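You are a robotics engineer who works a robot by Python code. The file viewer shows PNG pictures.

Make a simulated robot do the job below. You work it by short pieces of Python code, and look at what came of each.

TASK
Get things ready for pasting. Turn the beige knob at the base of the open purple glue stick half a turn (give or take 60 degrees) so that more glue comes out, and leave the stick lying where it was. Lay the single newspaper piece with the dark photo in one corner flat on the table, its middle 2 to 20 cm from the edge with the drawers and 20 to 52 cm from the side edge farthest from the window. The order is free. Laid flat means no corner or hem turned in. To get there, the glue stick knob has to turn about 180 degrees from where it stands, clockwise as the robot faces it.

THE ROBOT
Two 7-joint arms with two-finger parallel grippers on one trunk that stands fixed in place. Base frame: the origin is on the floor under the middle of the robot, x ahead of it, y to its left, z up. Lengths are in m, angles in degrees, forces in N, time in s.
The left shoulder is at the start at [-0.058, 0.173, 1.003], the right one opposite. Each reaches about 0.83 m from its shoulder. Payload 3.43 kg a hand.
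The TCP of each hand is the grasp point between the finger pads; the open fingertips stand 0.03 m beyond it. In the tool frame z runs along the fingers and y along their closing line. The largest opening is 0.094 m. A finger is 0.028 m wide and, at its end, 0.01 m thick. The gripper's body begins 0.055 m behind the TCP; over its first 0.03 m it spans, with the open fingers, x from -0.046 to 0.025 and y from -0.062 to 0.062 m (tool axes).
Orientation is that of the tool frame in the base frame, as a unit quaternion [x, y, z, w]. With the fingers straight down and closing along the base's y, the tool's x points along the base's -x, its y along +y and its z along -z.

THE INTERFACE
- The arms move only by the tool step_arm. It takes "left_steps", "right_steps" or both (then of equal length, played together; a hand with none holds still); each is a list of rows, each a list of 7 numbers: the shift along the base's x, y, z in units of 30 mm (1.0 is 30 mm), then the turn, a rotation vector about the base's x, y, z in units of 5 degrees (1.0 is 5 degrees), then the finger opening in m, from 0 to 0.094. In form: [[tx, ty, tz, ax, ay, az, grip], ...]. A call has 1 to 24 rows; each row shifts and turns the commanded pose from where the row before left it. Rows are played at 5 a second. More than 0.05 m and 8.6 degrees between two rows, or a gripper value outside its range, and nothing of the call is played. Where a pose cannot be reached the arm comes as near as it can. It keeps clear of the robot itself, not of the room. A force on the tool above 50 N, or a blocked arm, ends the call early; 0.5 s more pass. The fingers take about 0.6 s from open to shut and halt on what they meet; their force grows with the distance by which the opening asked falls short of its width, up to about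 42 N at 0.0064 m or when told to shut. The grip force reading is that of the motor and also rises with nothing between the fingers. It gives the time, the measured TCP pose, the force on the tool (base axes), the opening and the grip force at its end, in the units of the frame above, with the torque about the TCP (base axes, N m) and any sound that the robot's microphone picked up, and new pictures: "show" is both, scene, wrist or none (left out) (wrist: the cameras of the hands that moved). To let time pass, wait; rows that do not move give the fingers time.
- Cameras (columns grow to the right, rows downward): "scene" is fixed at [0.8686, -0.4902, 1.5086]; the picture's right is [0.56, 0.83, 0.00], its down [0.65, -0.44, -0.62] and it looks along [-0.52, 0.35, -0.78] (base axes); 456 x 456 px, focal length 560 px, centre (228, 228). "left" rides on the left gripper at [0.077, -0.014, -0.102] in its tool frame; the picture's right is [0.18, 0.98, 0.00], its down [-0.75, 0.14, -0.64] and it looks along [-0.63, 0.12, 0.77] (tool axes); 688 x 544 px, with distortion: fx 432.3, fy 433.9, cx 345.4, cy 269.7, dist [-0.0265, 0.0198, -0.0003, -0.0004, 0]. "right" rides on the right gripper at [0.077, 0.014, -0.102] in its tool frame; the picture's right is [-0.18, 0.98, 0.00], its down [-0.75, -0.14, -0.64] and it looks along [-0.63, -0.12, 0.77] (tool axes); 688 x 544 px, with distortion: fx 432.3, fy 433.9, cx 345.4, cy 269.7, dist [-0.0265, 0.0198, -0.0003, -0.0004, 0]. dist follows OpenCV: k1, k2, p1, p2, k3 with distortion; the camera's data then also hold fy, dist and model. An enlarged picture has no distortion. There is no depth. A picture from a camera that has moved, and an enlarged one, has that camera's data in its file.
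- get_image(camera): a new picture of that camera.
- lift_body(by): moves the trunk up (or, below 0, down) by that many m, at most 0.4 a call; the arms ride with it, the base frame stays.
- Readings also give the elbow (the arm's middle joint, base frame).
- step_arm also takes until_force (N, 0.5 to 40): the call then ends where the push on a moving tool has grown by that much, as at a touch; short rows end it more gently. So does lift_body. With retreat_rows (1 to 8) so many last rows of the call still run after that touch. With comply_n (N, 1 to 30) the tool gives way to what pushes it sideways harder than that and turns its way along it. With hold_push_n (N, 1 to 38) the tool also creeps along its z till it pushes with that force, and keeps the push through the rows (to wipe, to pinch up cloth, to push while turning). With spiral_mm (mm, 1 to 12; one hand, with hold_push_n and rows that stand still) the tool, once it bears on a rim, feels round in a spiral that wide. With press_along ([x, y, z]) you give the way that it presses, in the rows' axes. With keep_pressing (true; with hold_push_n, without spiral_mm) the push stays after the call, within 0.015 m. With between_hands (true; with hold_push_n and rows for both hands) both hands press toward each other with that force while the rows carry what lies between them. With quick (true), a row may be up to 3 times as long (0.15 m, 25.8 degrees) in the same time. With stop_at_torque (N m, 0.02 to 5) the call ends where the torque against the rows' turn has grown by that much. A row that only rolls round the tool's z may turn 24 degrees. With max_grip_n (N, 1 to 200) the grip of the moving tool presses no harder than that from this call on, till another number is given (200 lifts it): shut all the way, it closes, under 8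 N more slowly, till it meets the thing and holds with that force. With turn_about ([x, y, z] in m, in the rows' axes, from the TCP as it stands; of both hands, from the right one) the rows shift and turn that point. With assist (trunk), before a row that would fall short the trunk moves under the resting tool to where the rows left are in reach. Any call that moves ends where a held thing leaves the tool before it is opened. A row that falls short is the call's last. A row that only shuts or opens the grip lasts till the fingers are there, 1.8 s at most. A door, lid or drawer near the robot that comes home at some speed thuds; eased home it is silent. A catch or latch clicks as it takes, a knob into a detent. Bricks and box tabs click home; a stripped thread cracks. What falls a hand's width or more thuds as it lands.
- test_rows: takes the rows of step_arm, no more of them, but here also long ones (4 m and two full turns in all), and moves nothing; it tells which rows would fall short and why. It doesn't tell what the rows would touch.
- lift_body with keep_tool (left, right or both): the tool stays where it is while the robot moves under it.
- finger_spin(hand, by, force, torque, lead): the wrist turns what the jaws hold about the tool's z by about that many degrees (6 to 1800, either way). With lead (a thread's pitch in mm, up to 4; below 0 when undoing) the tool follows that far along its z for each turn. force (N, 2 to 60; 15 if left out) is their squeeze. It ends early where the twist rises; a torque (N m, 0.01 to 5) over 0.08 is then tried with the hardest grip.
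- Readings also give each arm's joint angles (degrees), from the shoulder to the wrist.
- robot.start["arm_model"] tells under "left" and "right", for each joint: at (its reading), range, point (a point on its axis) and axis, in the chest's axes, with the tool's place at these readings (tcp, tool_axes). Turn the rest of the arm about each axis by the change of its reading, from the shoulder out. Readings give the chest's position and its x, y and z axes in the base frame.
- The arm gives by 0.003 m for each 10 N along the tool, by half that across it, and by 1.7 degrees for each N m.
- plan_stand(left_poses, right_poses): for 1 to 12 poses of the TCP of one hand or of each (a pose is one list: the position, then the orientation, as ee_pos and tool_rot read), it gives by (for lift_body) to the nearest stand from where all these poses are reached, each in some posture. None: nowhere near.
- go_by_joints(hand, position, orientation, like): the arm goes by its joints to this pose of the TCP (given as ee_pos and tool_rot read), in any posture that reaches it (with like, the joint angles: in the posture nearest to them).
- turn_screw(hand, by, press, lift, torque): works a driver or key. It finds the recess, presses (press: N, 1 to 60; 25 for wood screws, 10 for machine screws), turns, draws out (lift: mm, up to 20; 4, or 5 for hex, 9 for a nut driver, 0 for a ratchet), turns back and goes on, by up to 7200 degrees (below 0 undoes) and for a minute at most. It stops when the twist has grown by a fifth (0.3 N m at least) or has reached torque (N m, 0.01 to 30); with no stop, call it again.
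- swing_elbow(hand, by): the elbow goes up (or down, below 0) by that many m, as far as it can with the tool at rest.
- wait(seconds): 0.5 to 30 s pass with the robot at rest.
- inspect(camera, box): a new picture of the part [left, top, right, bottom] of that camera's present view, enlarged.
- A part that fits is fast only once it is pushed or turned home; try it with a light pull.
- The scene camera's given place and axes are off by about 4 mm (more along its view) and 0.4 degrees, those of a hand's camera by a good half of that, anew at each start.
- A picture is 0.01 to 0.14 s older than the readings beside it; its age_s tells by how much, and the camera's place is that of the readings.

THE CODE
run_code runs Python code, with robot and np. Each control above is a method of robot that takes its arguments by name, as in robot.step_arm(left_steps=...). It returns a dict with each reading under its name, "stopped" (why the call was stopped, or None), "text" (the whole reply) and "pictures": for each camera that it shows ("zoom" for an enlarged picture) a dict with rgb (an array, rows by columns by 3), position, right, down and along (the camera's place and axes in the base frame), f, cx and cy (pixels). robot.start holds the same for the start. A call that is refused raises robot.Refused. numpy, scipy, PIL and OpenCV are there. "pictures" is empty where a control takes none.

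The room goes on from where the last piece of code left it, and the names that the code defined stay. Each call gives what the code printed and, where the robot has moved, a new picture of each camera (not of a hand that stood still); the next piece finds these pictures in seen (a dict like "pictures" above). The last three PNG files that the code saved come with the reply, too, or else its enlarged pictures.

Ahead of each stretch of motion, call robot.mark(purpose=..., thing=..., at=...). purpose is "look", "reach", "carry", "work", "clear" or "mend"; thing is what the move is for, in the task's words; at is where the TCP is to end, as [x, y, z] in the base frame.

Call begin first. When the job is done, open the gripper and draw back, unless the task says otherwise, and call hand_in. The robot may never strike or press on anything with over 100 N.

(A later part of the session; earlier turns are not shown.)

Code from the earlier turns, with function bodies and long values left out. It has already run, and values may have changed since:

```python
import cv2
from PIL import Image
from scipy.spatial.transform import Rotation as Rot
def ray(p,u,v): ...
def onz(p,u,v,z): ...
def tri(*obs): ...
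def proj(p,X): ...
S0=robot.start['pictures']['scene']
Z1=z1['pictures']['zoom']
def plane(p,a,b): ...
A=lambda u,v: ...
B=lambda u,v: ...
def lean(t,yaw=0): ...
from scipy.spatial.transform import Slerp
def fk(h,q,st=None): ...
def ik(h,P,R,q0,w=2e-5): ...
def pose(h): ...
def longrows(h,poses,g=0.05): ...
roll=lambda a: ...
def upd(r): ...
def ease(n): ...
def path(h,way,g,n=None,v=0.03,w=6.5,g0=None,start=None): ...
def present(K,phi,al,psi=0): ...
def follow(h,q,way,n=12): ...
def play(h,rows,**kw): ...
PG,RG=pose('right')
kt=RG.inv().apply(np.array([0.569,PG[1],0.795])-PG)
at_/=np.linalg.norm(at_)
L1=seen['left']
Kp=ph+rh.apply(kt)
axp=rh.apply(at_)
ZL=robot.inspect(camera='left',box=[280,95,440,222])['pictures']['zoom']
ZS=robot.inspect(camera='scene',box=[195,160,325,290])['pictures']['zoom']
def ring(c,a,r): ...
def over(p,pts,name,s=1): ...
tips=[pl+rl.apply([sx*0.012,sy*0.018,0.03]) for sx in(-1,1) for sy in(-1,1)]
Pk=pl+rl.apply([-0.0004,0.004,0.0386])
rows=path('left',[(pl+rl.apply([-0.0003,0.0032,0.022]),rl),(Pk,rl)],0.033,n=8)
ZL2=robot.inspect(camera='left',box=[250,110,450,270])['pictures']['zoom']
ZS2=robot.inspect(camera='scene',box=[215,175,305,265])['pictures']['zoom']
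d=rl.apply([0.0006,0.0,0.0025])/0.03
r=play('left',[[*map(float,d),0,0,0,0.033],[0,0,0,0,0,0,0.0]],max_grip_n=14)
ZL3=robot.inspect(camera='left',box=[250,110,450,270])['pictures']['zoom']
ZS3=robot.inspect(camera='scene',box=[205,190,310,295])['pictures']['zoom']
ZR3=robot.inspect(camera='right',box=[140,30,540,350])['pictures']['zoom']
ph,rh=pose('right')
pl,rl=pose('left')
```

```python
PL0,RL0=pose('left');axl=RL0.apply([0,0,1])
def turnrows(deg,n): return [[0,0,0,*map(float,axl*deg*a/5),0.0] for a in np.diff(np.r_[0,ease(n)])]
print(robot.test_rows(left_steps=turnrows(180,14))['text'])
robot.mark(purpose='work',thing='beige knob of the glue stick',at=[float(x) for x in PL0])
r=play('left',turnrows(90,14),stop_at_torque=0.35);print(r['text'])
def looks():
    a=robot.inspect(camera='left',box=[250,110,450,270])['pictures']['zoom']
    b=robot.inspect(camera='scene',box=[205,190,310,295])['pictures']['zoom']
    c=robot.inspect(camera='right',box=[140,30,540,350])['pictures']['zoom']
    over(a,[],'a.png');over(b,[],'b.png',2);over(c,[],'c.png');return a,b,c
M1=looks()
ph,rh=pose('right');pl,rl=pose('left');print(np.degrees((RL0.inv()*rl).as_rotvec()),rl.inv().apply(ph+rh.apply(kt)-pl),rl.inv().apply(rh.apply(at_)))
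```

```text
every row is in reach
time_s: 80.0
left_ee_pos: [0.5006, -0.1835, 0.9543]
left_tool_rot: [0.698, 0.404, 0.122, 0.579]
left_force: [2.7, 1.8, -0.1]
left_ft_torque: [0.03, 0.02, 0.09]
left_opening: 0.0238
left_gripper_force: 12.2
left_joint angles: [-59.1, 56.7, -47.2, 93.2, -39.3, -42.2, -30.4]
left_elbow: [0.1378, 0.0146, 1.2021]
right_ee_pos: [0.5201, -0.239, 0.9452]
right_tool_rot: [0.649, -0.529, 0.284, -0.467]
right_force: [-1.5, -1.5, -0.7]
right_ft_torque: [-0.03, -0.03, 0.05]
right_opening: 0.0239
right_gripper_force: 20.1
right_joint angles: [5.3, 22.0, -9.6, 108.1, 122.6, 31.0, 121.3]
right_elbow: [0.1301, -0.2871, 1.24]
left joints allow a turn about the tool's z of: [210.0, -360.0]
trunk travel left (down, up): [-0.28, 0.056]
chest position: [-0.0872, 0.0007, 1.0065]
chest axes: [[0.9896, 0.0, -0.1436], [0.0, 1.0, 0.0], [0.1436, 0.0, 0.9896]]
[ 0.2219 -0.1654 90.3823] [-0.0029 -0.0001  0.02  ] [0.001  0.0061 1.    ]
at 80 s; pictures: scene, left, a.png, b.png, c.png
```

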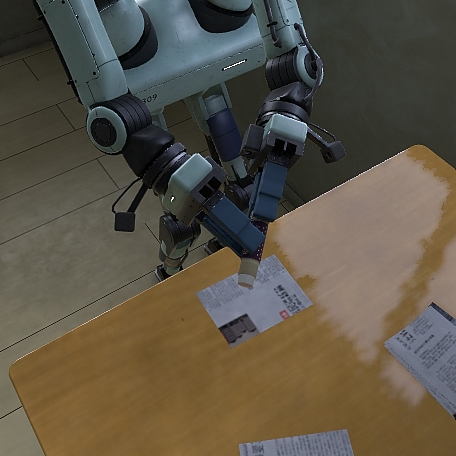

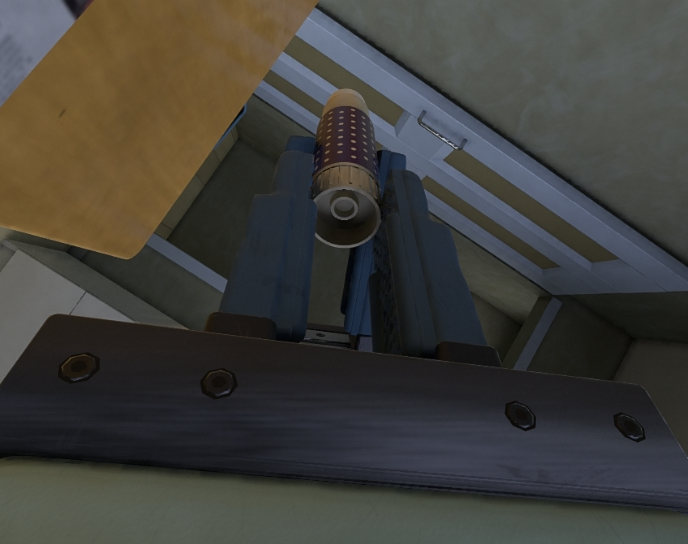

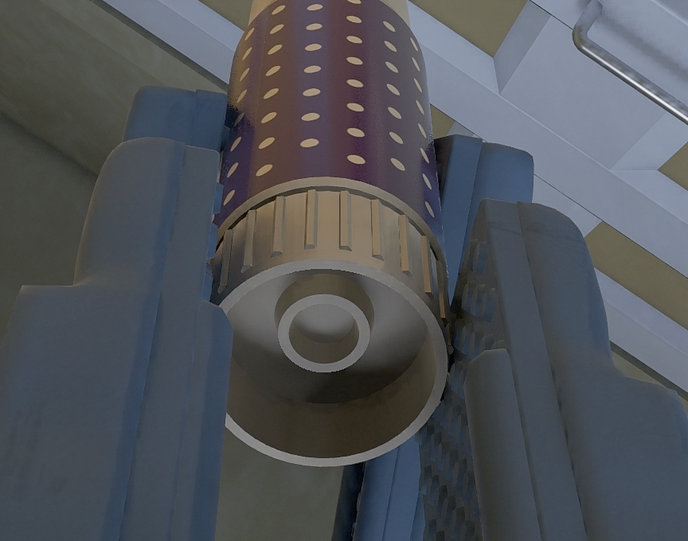

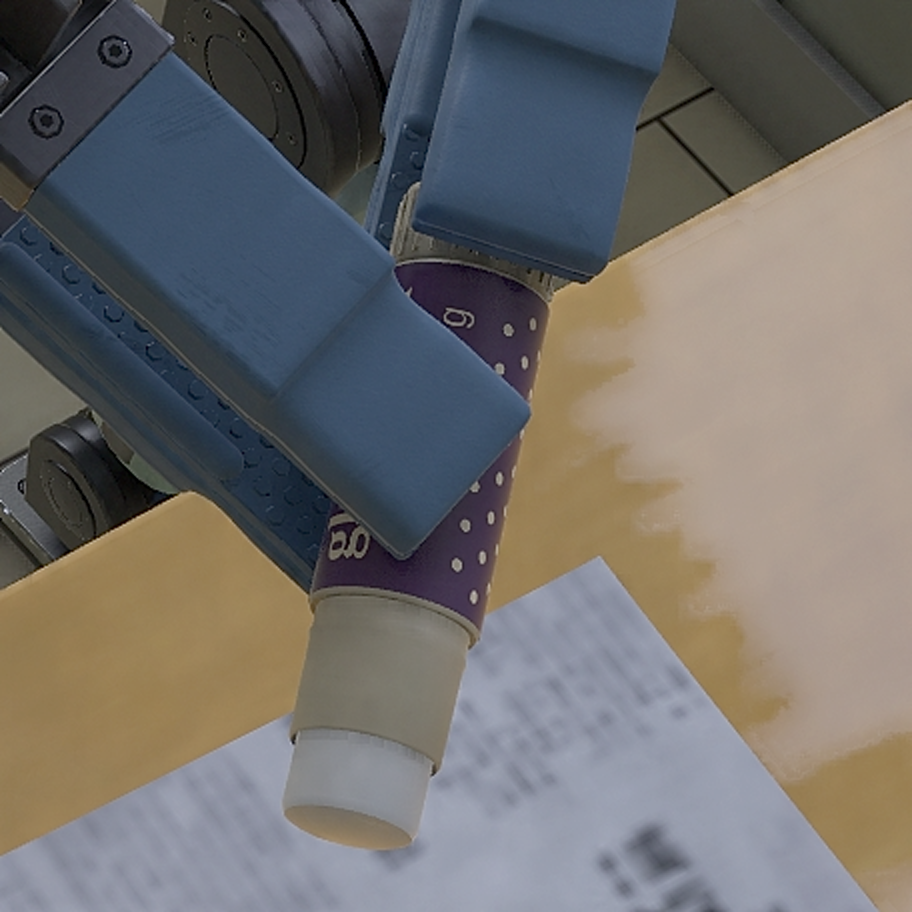

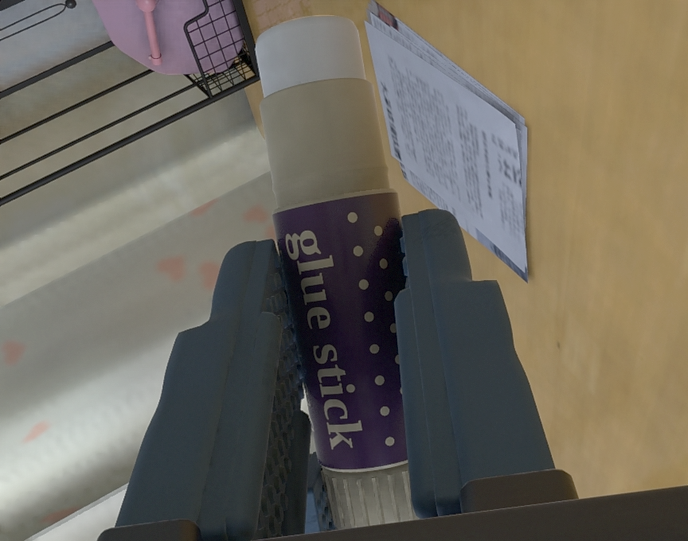

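```python
r=play('left',turnrows(90,14),stop_at_torque=0.35,turn_about=[float(x) for x in rl.apply([-0.0012,0,0.025])]);print(r['text'])
M2=looks()
ph,rh=pose('right');pl,rl=pose('left');print(np.degrees((RL0.inv()*rl).as_rotvec()),rl.inv().apply(ph+rh.apply(kt)-pl),rl.inv().apply(rh.apply(at_)))
```

```text
time_s: 86.5
left_ee_pos: [0.5009, -0.1844, 0.9557]
left_tool_rot: [0.782, -0.205, 0.494, 0.321]
left_force: [3.1, 2.6, 0.3]
left_ft_torque: [0.03, 0.02, 0.08]
left_opening: 0.0238
left_gripper_force: 11.4
left_joint angles: [-71.2, 76.9, -76.1, 93.1, -34.8, -56.8, -93.7]
left_elbow: [0.0989, -0.0764, 1.142]
right_ee_pos: [0.5201, -0.2391, 0.9455]
right_tool_rot: [0.649, -0.53, 0.284, -0.466]
right_force: [-2.0, -1.5, -0.9]
right_ft_torque: [-0.06, -0.06, 0.05]
right_opening: 0.0239
right_gripper_force: 20.5
right_joint angles: [5.3, 22.0, -9.6, 108.2, 122.7, 31.0, 121.4]
right_elbow: [0.1291, -0.2913, 1.2372]
left joints allow a turn about the tool's z of: [120.0, -360.0]
trunk travel left (down, up): [-0.28, 0.056]
chest position: [-0.0871, 0.0006, 1.0067]
chest axes: [[0.9897, 0.0, -0.1434], [0.0, 1.0, 0.0001], [0.1434, -0.0001, 0.9897]]
[  -0.4499   -0.2711 -179.8802] [-0.0011  0.0023  0.0196] [0.009  0.0083 0.9999]
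at 87 s; pictures: scene, left, a.png, b.png, c.png
```

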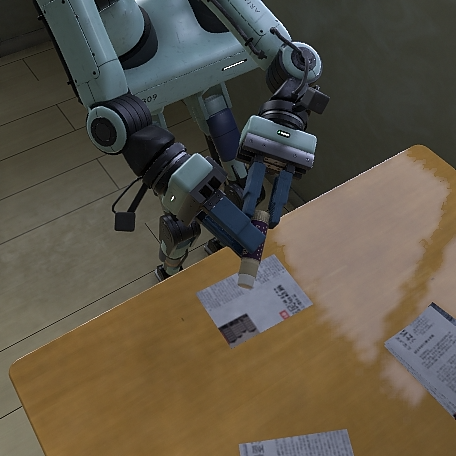

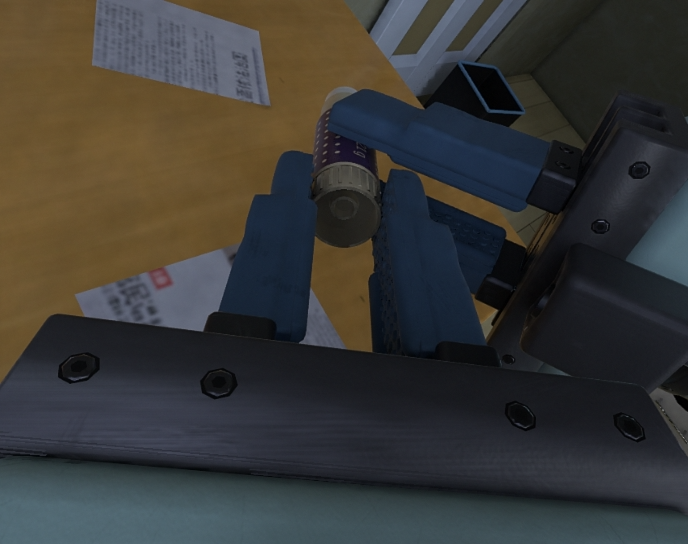

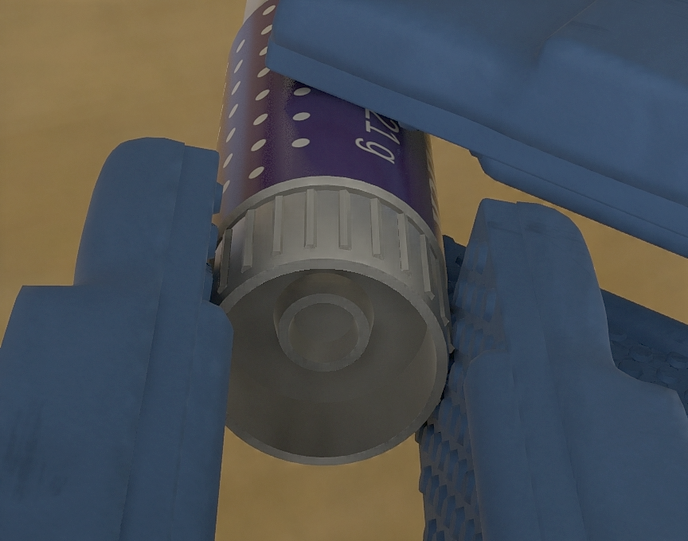

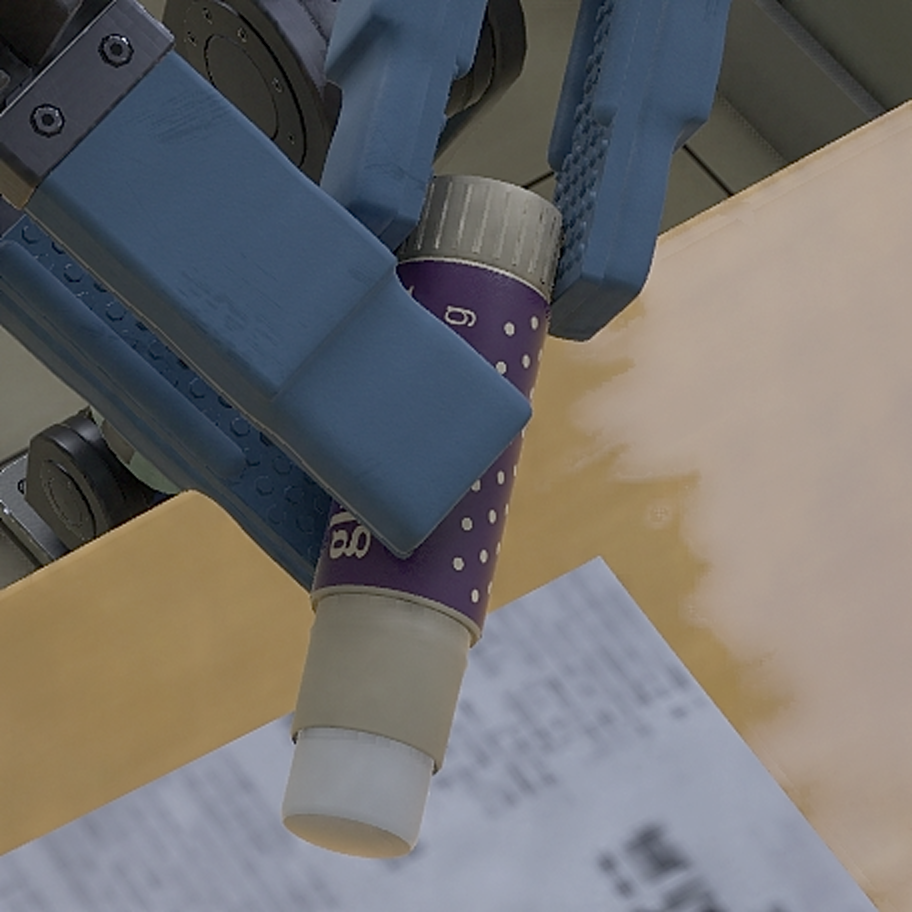

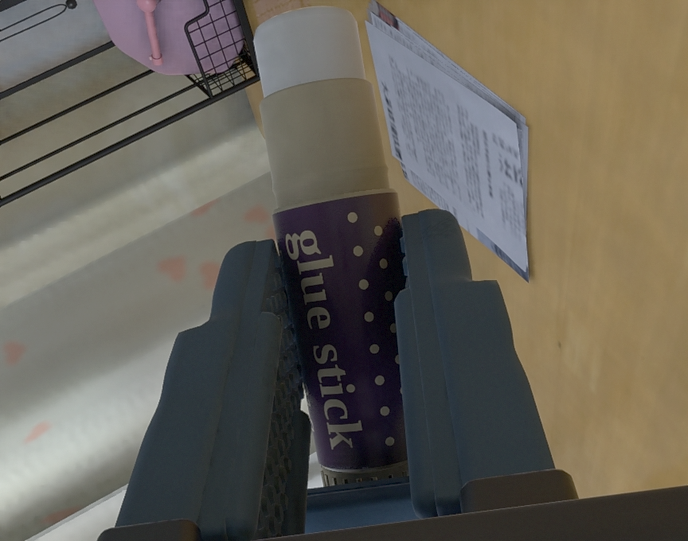

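```python
axn=rl.apply([0,0,1]);Pb=pl-0.075*axn
rows=[[0,0,0,0,0,0,0.031]]+path('left',[(Pb,rl)],0.031,n=7)
for a,g in zip(rows[4:],(0.04,0.05,0.06,0.06)): a[6]=g
t=robot.test_rows(left_steps=rows)['text'];print(t)
assert 'every row' in t
robot.mark(purpose='clear',thing='beige knob of the glue stick',at=[float(x) for x in Pb])
r=play('left',rows);print(r['left_ee_pos'],r['left_opening'],r['right_opening'],r['right_force'])
assert not r['stopped']
ph,rh=pose('right');Rm=Slerp([0,1],Rot.concatenate([RG,rh]))
Pd=PG+[0,0.002,0]
rows=path('right',[(Pd+[-0.025,0.04,0.085],Rm(0.28)),(Pd+[-0.003,0,0.03],RG),(Pd+[0,0,0.009],RG)],0.0,n=22,v=0.02)
t=robot.test_rows(right_steps=rows)['text'];print(t)
assert 'every row' in t
robot.mark(purpose='carry',thing='purple glue stick',at=[float(x) for x in Pd])
r=play('right',rows);print(r['text'],Pd,np.degrees((pose('right')[1]*RG.inv()).as_rotvec()))
```

```text
every row is in reach
[0.4525, -0.1331, 0.9787] 0.0597 0.0239 [0.0, -0.1, -0.8]
every row is in reach
time_s: 97.2
left_ee_pos: [0.4526, -0.1331, 0.9787]
left_tool_rot: [0.781, -0.206, 0.496, 0.32]
left_force: [-0.1, -0.3, 0.1]
left_ft_torque: [0.01, 0.01, 0.01]
left_opening: 0.0597
left_gripper_force: 0.0
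left_joint angles: [-78.1, 72.0, -81.1, 110.2, -36.7, -66.1, -98.2]
left_elbow: [0.0691, -0.0698, 1.177]
right_ee_pos: [0.6022, -0.4023, 0.8259]
right_tool_rot: [0.972, -0.005, 0.234, -0.003]
right_force: [0.3, 0.0, -0.3]
right_ft_torque: [0.0, 0.01, 0.0]
right_opening: 0.0239
right_gripper_force: 20.2
right_joint angles: [8.5, 60.5, -34.3, 35.5, 30.9, 49.4, 146.0]
right_elbow: [0.2439, -0.2766, 1.0657]
right joints allow a turn about the tool's z of: [30.0, -340.0]
trunk travel left (down, up): [-0.28, 0.056]
chest position: [-0.0869, 0.0007, 1.0072]
chest axes: [[0.9897, 0.0, -0.143], [0.0, 1.0, 0.0], [0.143, 0.0, 0.9897]] [ 0.6035 -0.4018  0.816 ] [ 0.4726 -0.0019 -0.0041]
at 97 s; pictures: scene, right, left
```

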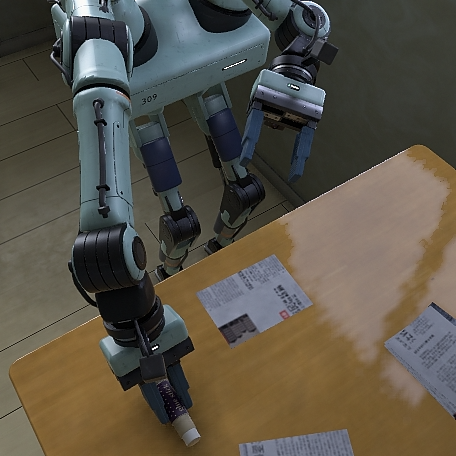

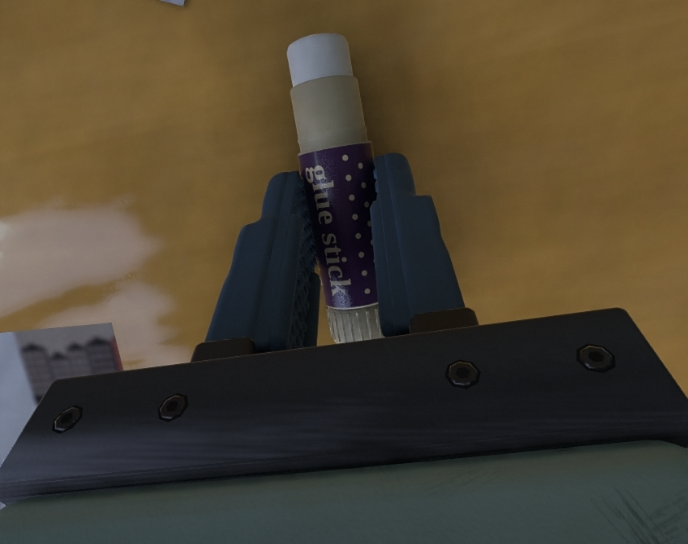

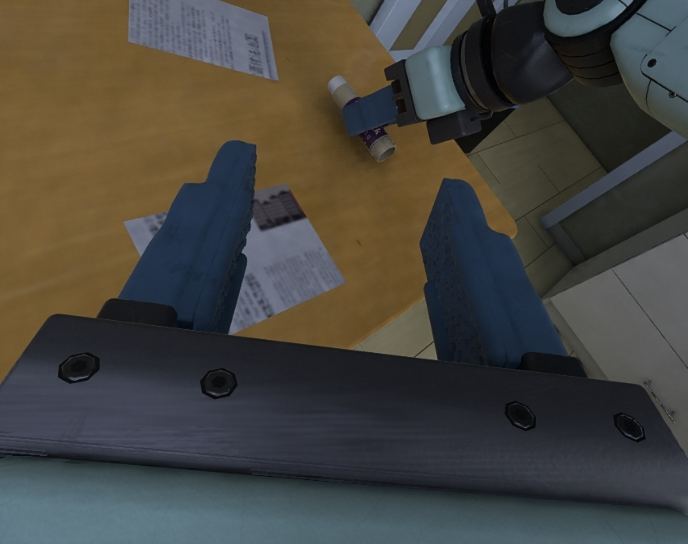

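```python
rows=[[0.0004/0.03,0.0002/0.03,-0.0024/0.03,0,0,0,0.0]]*3+[[0,0,-0.001/0.03,0,0,0,0.0]]*6
r=play('right',rows,until_force=1.5);print(r['right_ee_pos'],r['right_force'])
if r['right_ee_pos'][2]<0.8166:
    robot.mark(purpose='clear',thing='purple glue stick',at=[float(x) for x in pose('right')[0]+[-0.06,0,0.11]])
    r=play('right',[[0,0,0,0,0,0,g] for g in (0.027,0.031,0.038)]);print(r['text'])
```

```text
STOP stopped in row 6 (right hand): the force on the tool changed by as much as was asked; the commanded pose now lies on the row's line, as far along as the tool got
[0.6041, -0.4015, 0.8165] [0.0, -1.0, -0.2]
time_s: 102.8
left_ee_pos: [0.4526, -0.1331, 0.9787]
left_tool_rot: [0.781, -0.206, 0.496, 0.32]
left_force: [-0.2, 0.6, -0.3]
left_mean force: [0.29, -0.19, -0.18]
left_ft_torque: [0.0, 0.03, 0.01]
left_opening: 0.0597
left_gripper_force: 0.1
left_joint angles: [-78.1, 72.0, -81.1, 110.2, -36.7, -66.1, -98.2]
left_elbow: [0.0691, -0.0698, 1.177]
right_ee_pos: [0.6041, -0.4015, 0.8165]
right_tool_rot: [0.972, -0.005, 0.234, -0.003]
right_force: [0.6, 0.1, 0.4]
right_mean force: [-0.26, -0.33, -0.24]
right_ft_torque: [0.01, 0.0, -0.04]
right_opening: 0.0377
right_gripper_force: 0.1
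right_joint angles: [9.0, 61.6, -34.0, 34.6, 31.1, 48.9, 146.0]
right_elbow: [0.2446, -0.277, 1.055]
right joints allow a turn about the tool's z of: [30.0, -340.0]
trunk travel left (down, up): [-0.28, 0.055]
chest position: [-0.0869, 0.0007, 1.0072]
chest axes: [[0.9897, 0.0, -0.143], [0.0, 1.0, 0.0], [0.143, 0.0, 0.9897]]
at 103 s; pictures: scene, right
```

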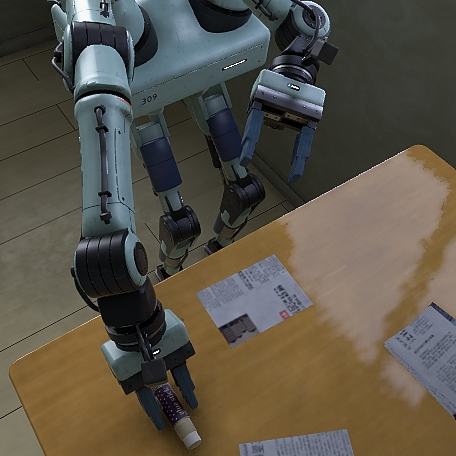

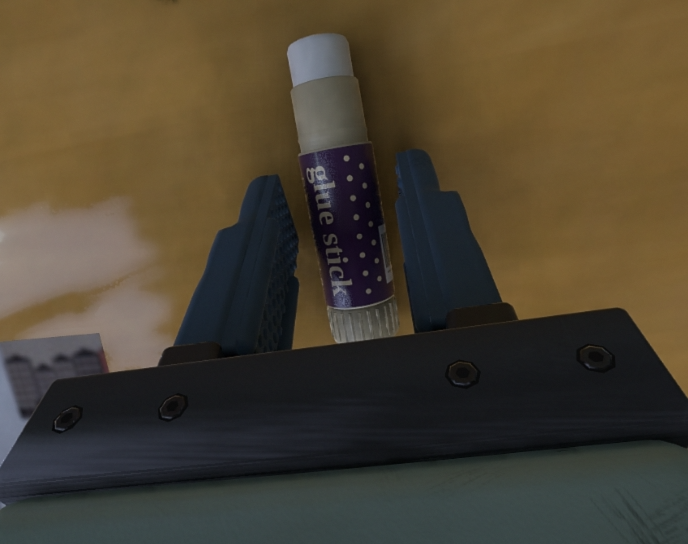

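```python
p,rh=pose('right')
r=play('right',path('right',[(p+[-0.06,0,0.11],rh)],0.065,g0=0.038,v=0.025));print(r['right_ee_pos'],r['right_opening'])
F1=robot.inspect(camera='scene',box=[130,355,230,455])['pictures']['zoom']
F2=robot.inspect(camera='scene',box=[175,205,335,365])['pictures']['zoom']
Image.fromarray(np.hstack([Z1['rgb'],F1['rgb']])).save('a.png');over(F2,[],'b.png',2)
F3=robot.get_image(camera='scene')['pictures']['scene']
Image.fromarray(np.hstack([S0['rgb'],F3['rgb']])).save('c.png')
```

```text
[0.546, -0.401, 0.9271] 0.0661
at 109 s; pictures: scene, right, a.png, b.png, c.png
```

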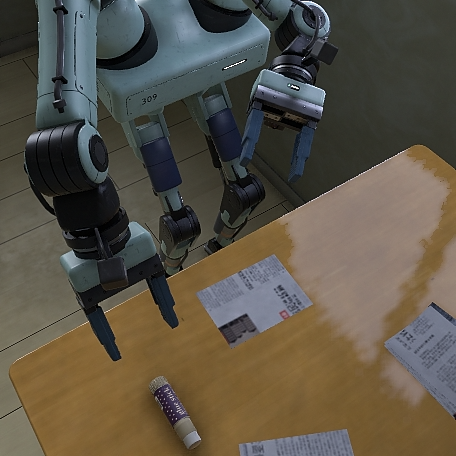

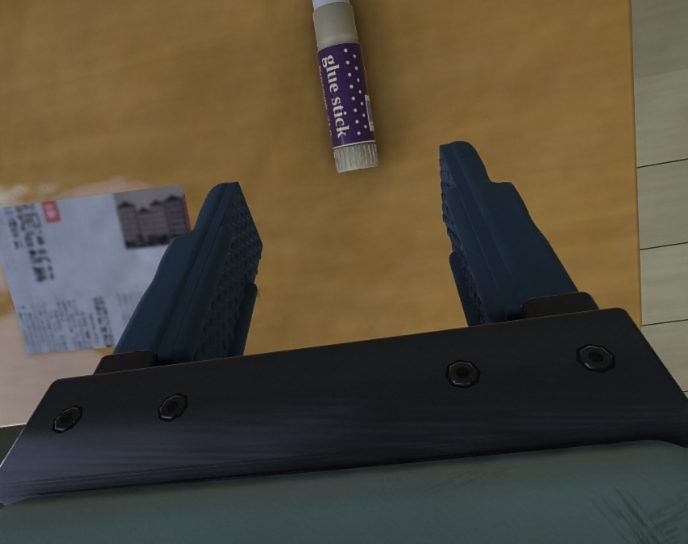

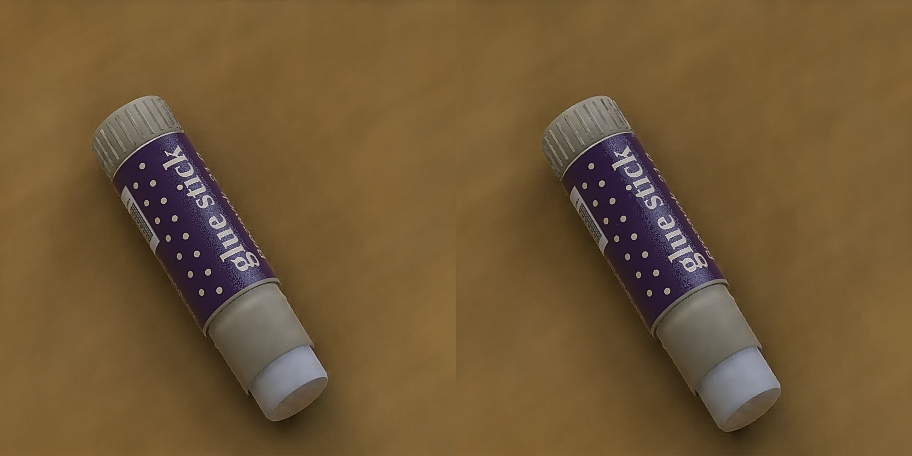

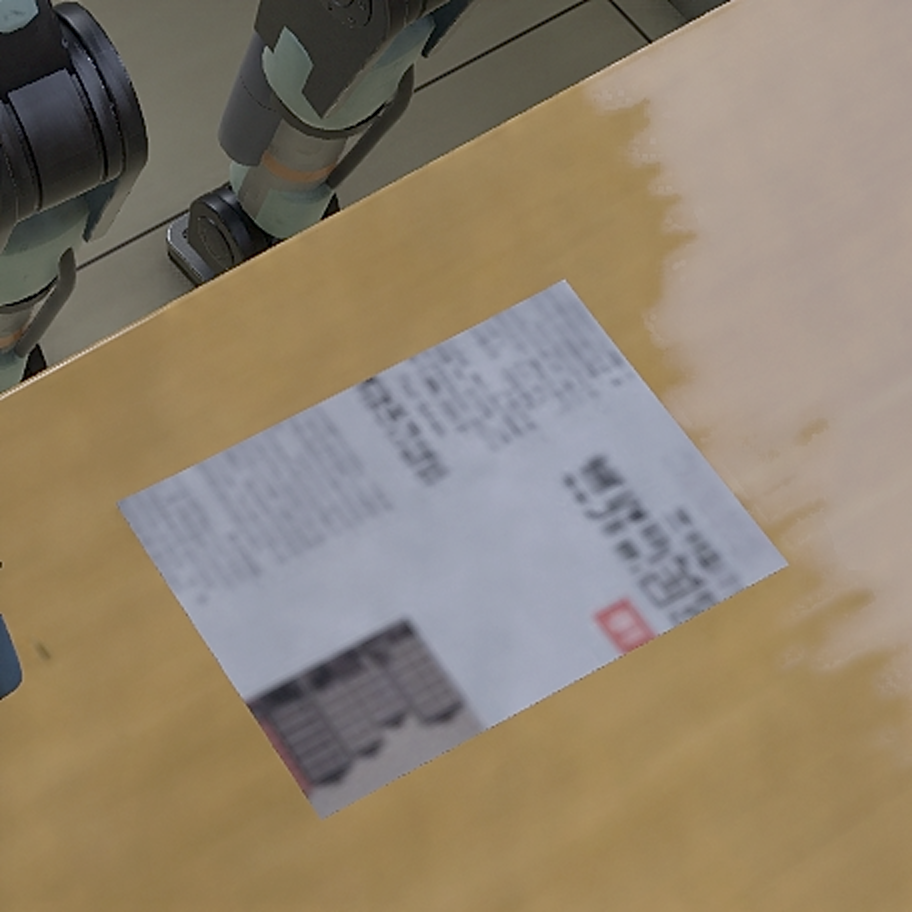

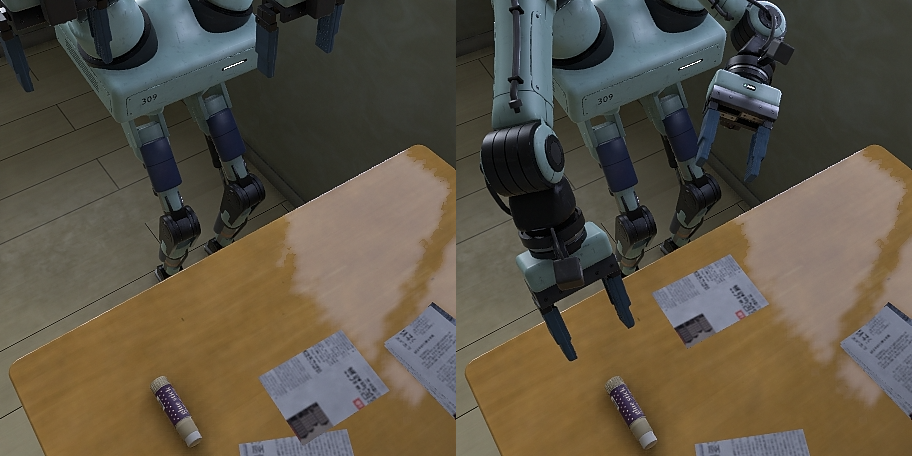

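```python
C=np.array([onz(F2,u/2,v/2,0.784) for u,v in [(117,503),(565,280),(789,565),(321,819)]]);c=C.mean(0)
E=[onz(F2,u/2,v/2,0.784) for u,v in [(0,396),(730,0)]]
print(c,[round(float(np.linalg.norm(C[i]-C[i-1])),4) for i in range(4)],E)
print('from drawer edge',c[0]-np.mean([e[0] for e in E]),'from right edge',c[1]-onz(F3,43,454,0.784)[1])
```

```text
[ 0.5258 -0.2118  0.784 ] [0.1061, 0.1426, 0.1065, 0.1425] [array([ 0.422 , -0.2881,  0.784 ]), array([ 0.4218, -0.0342,  0.784 ])]
from drawer edge 0.10388238043007508 from right edge 0.35054577791387465
at 109 s; pictures: none, as the robot has not moved
```

Request:
hand_in()

```text
Handed in.
```

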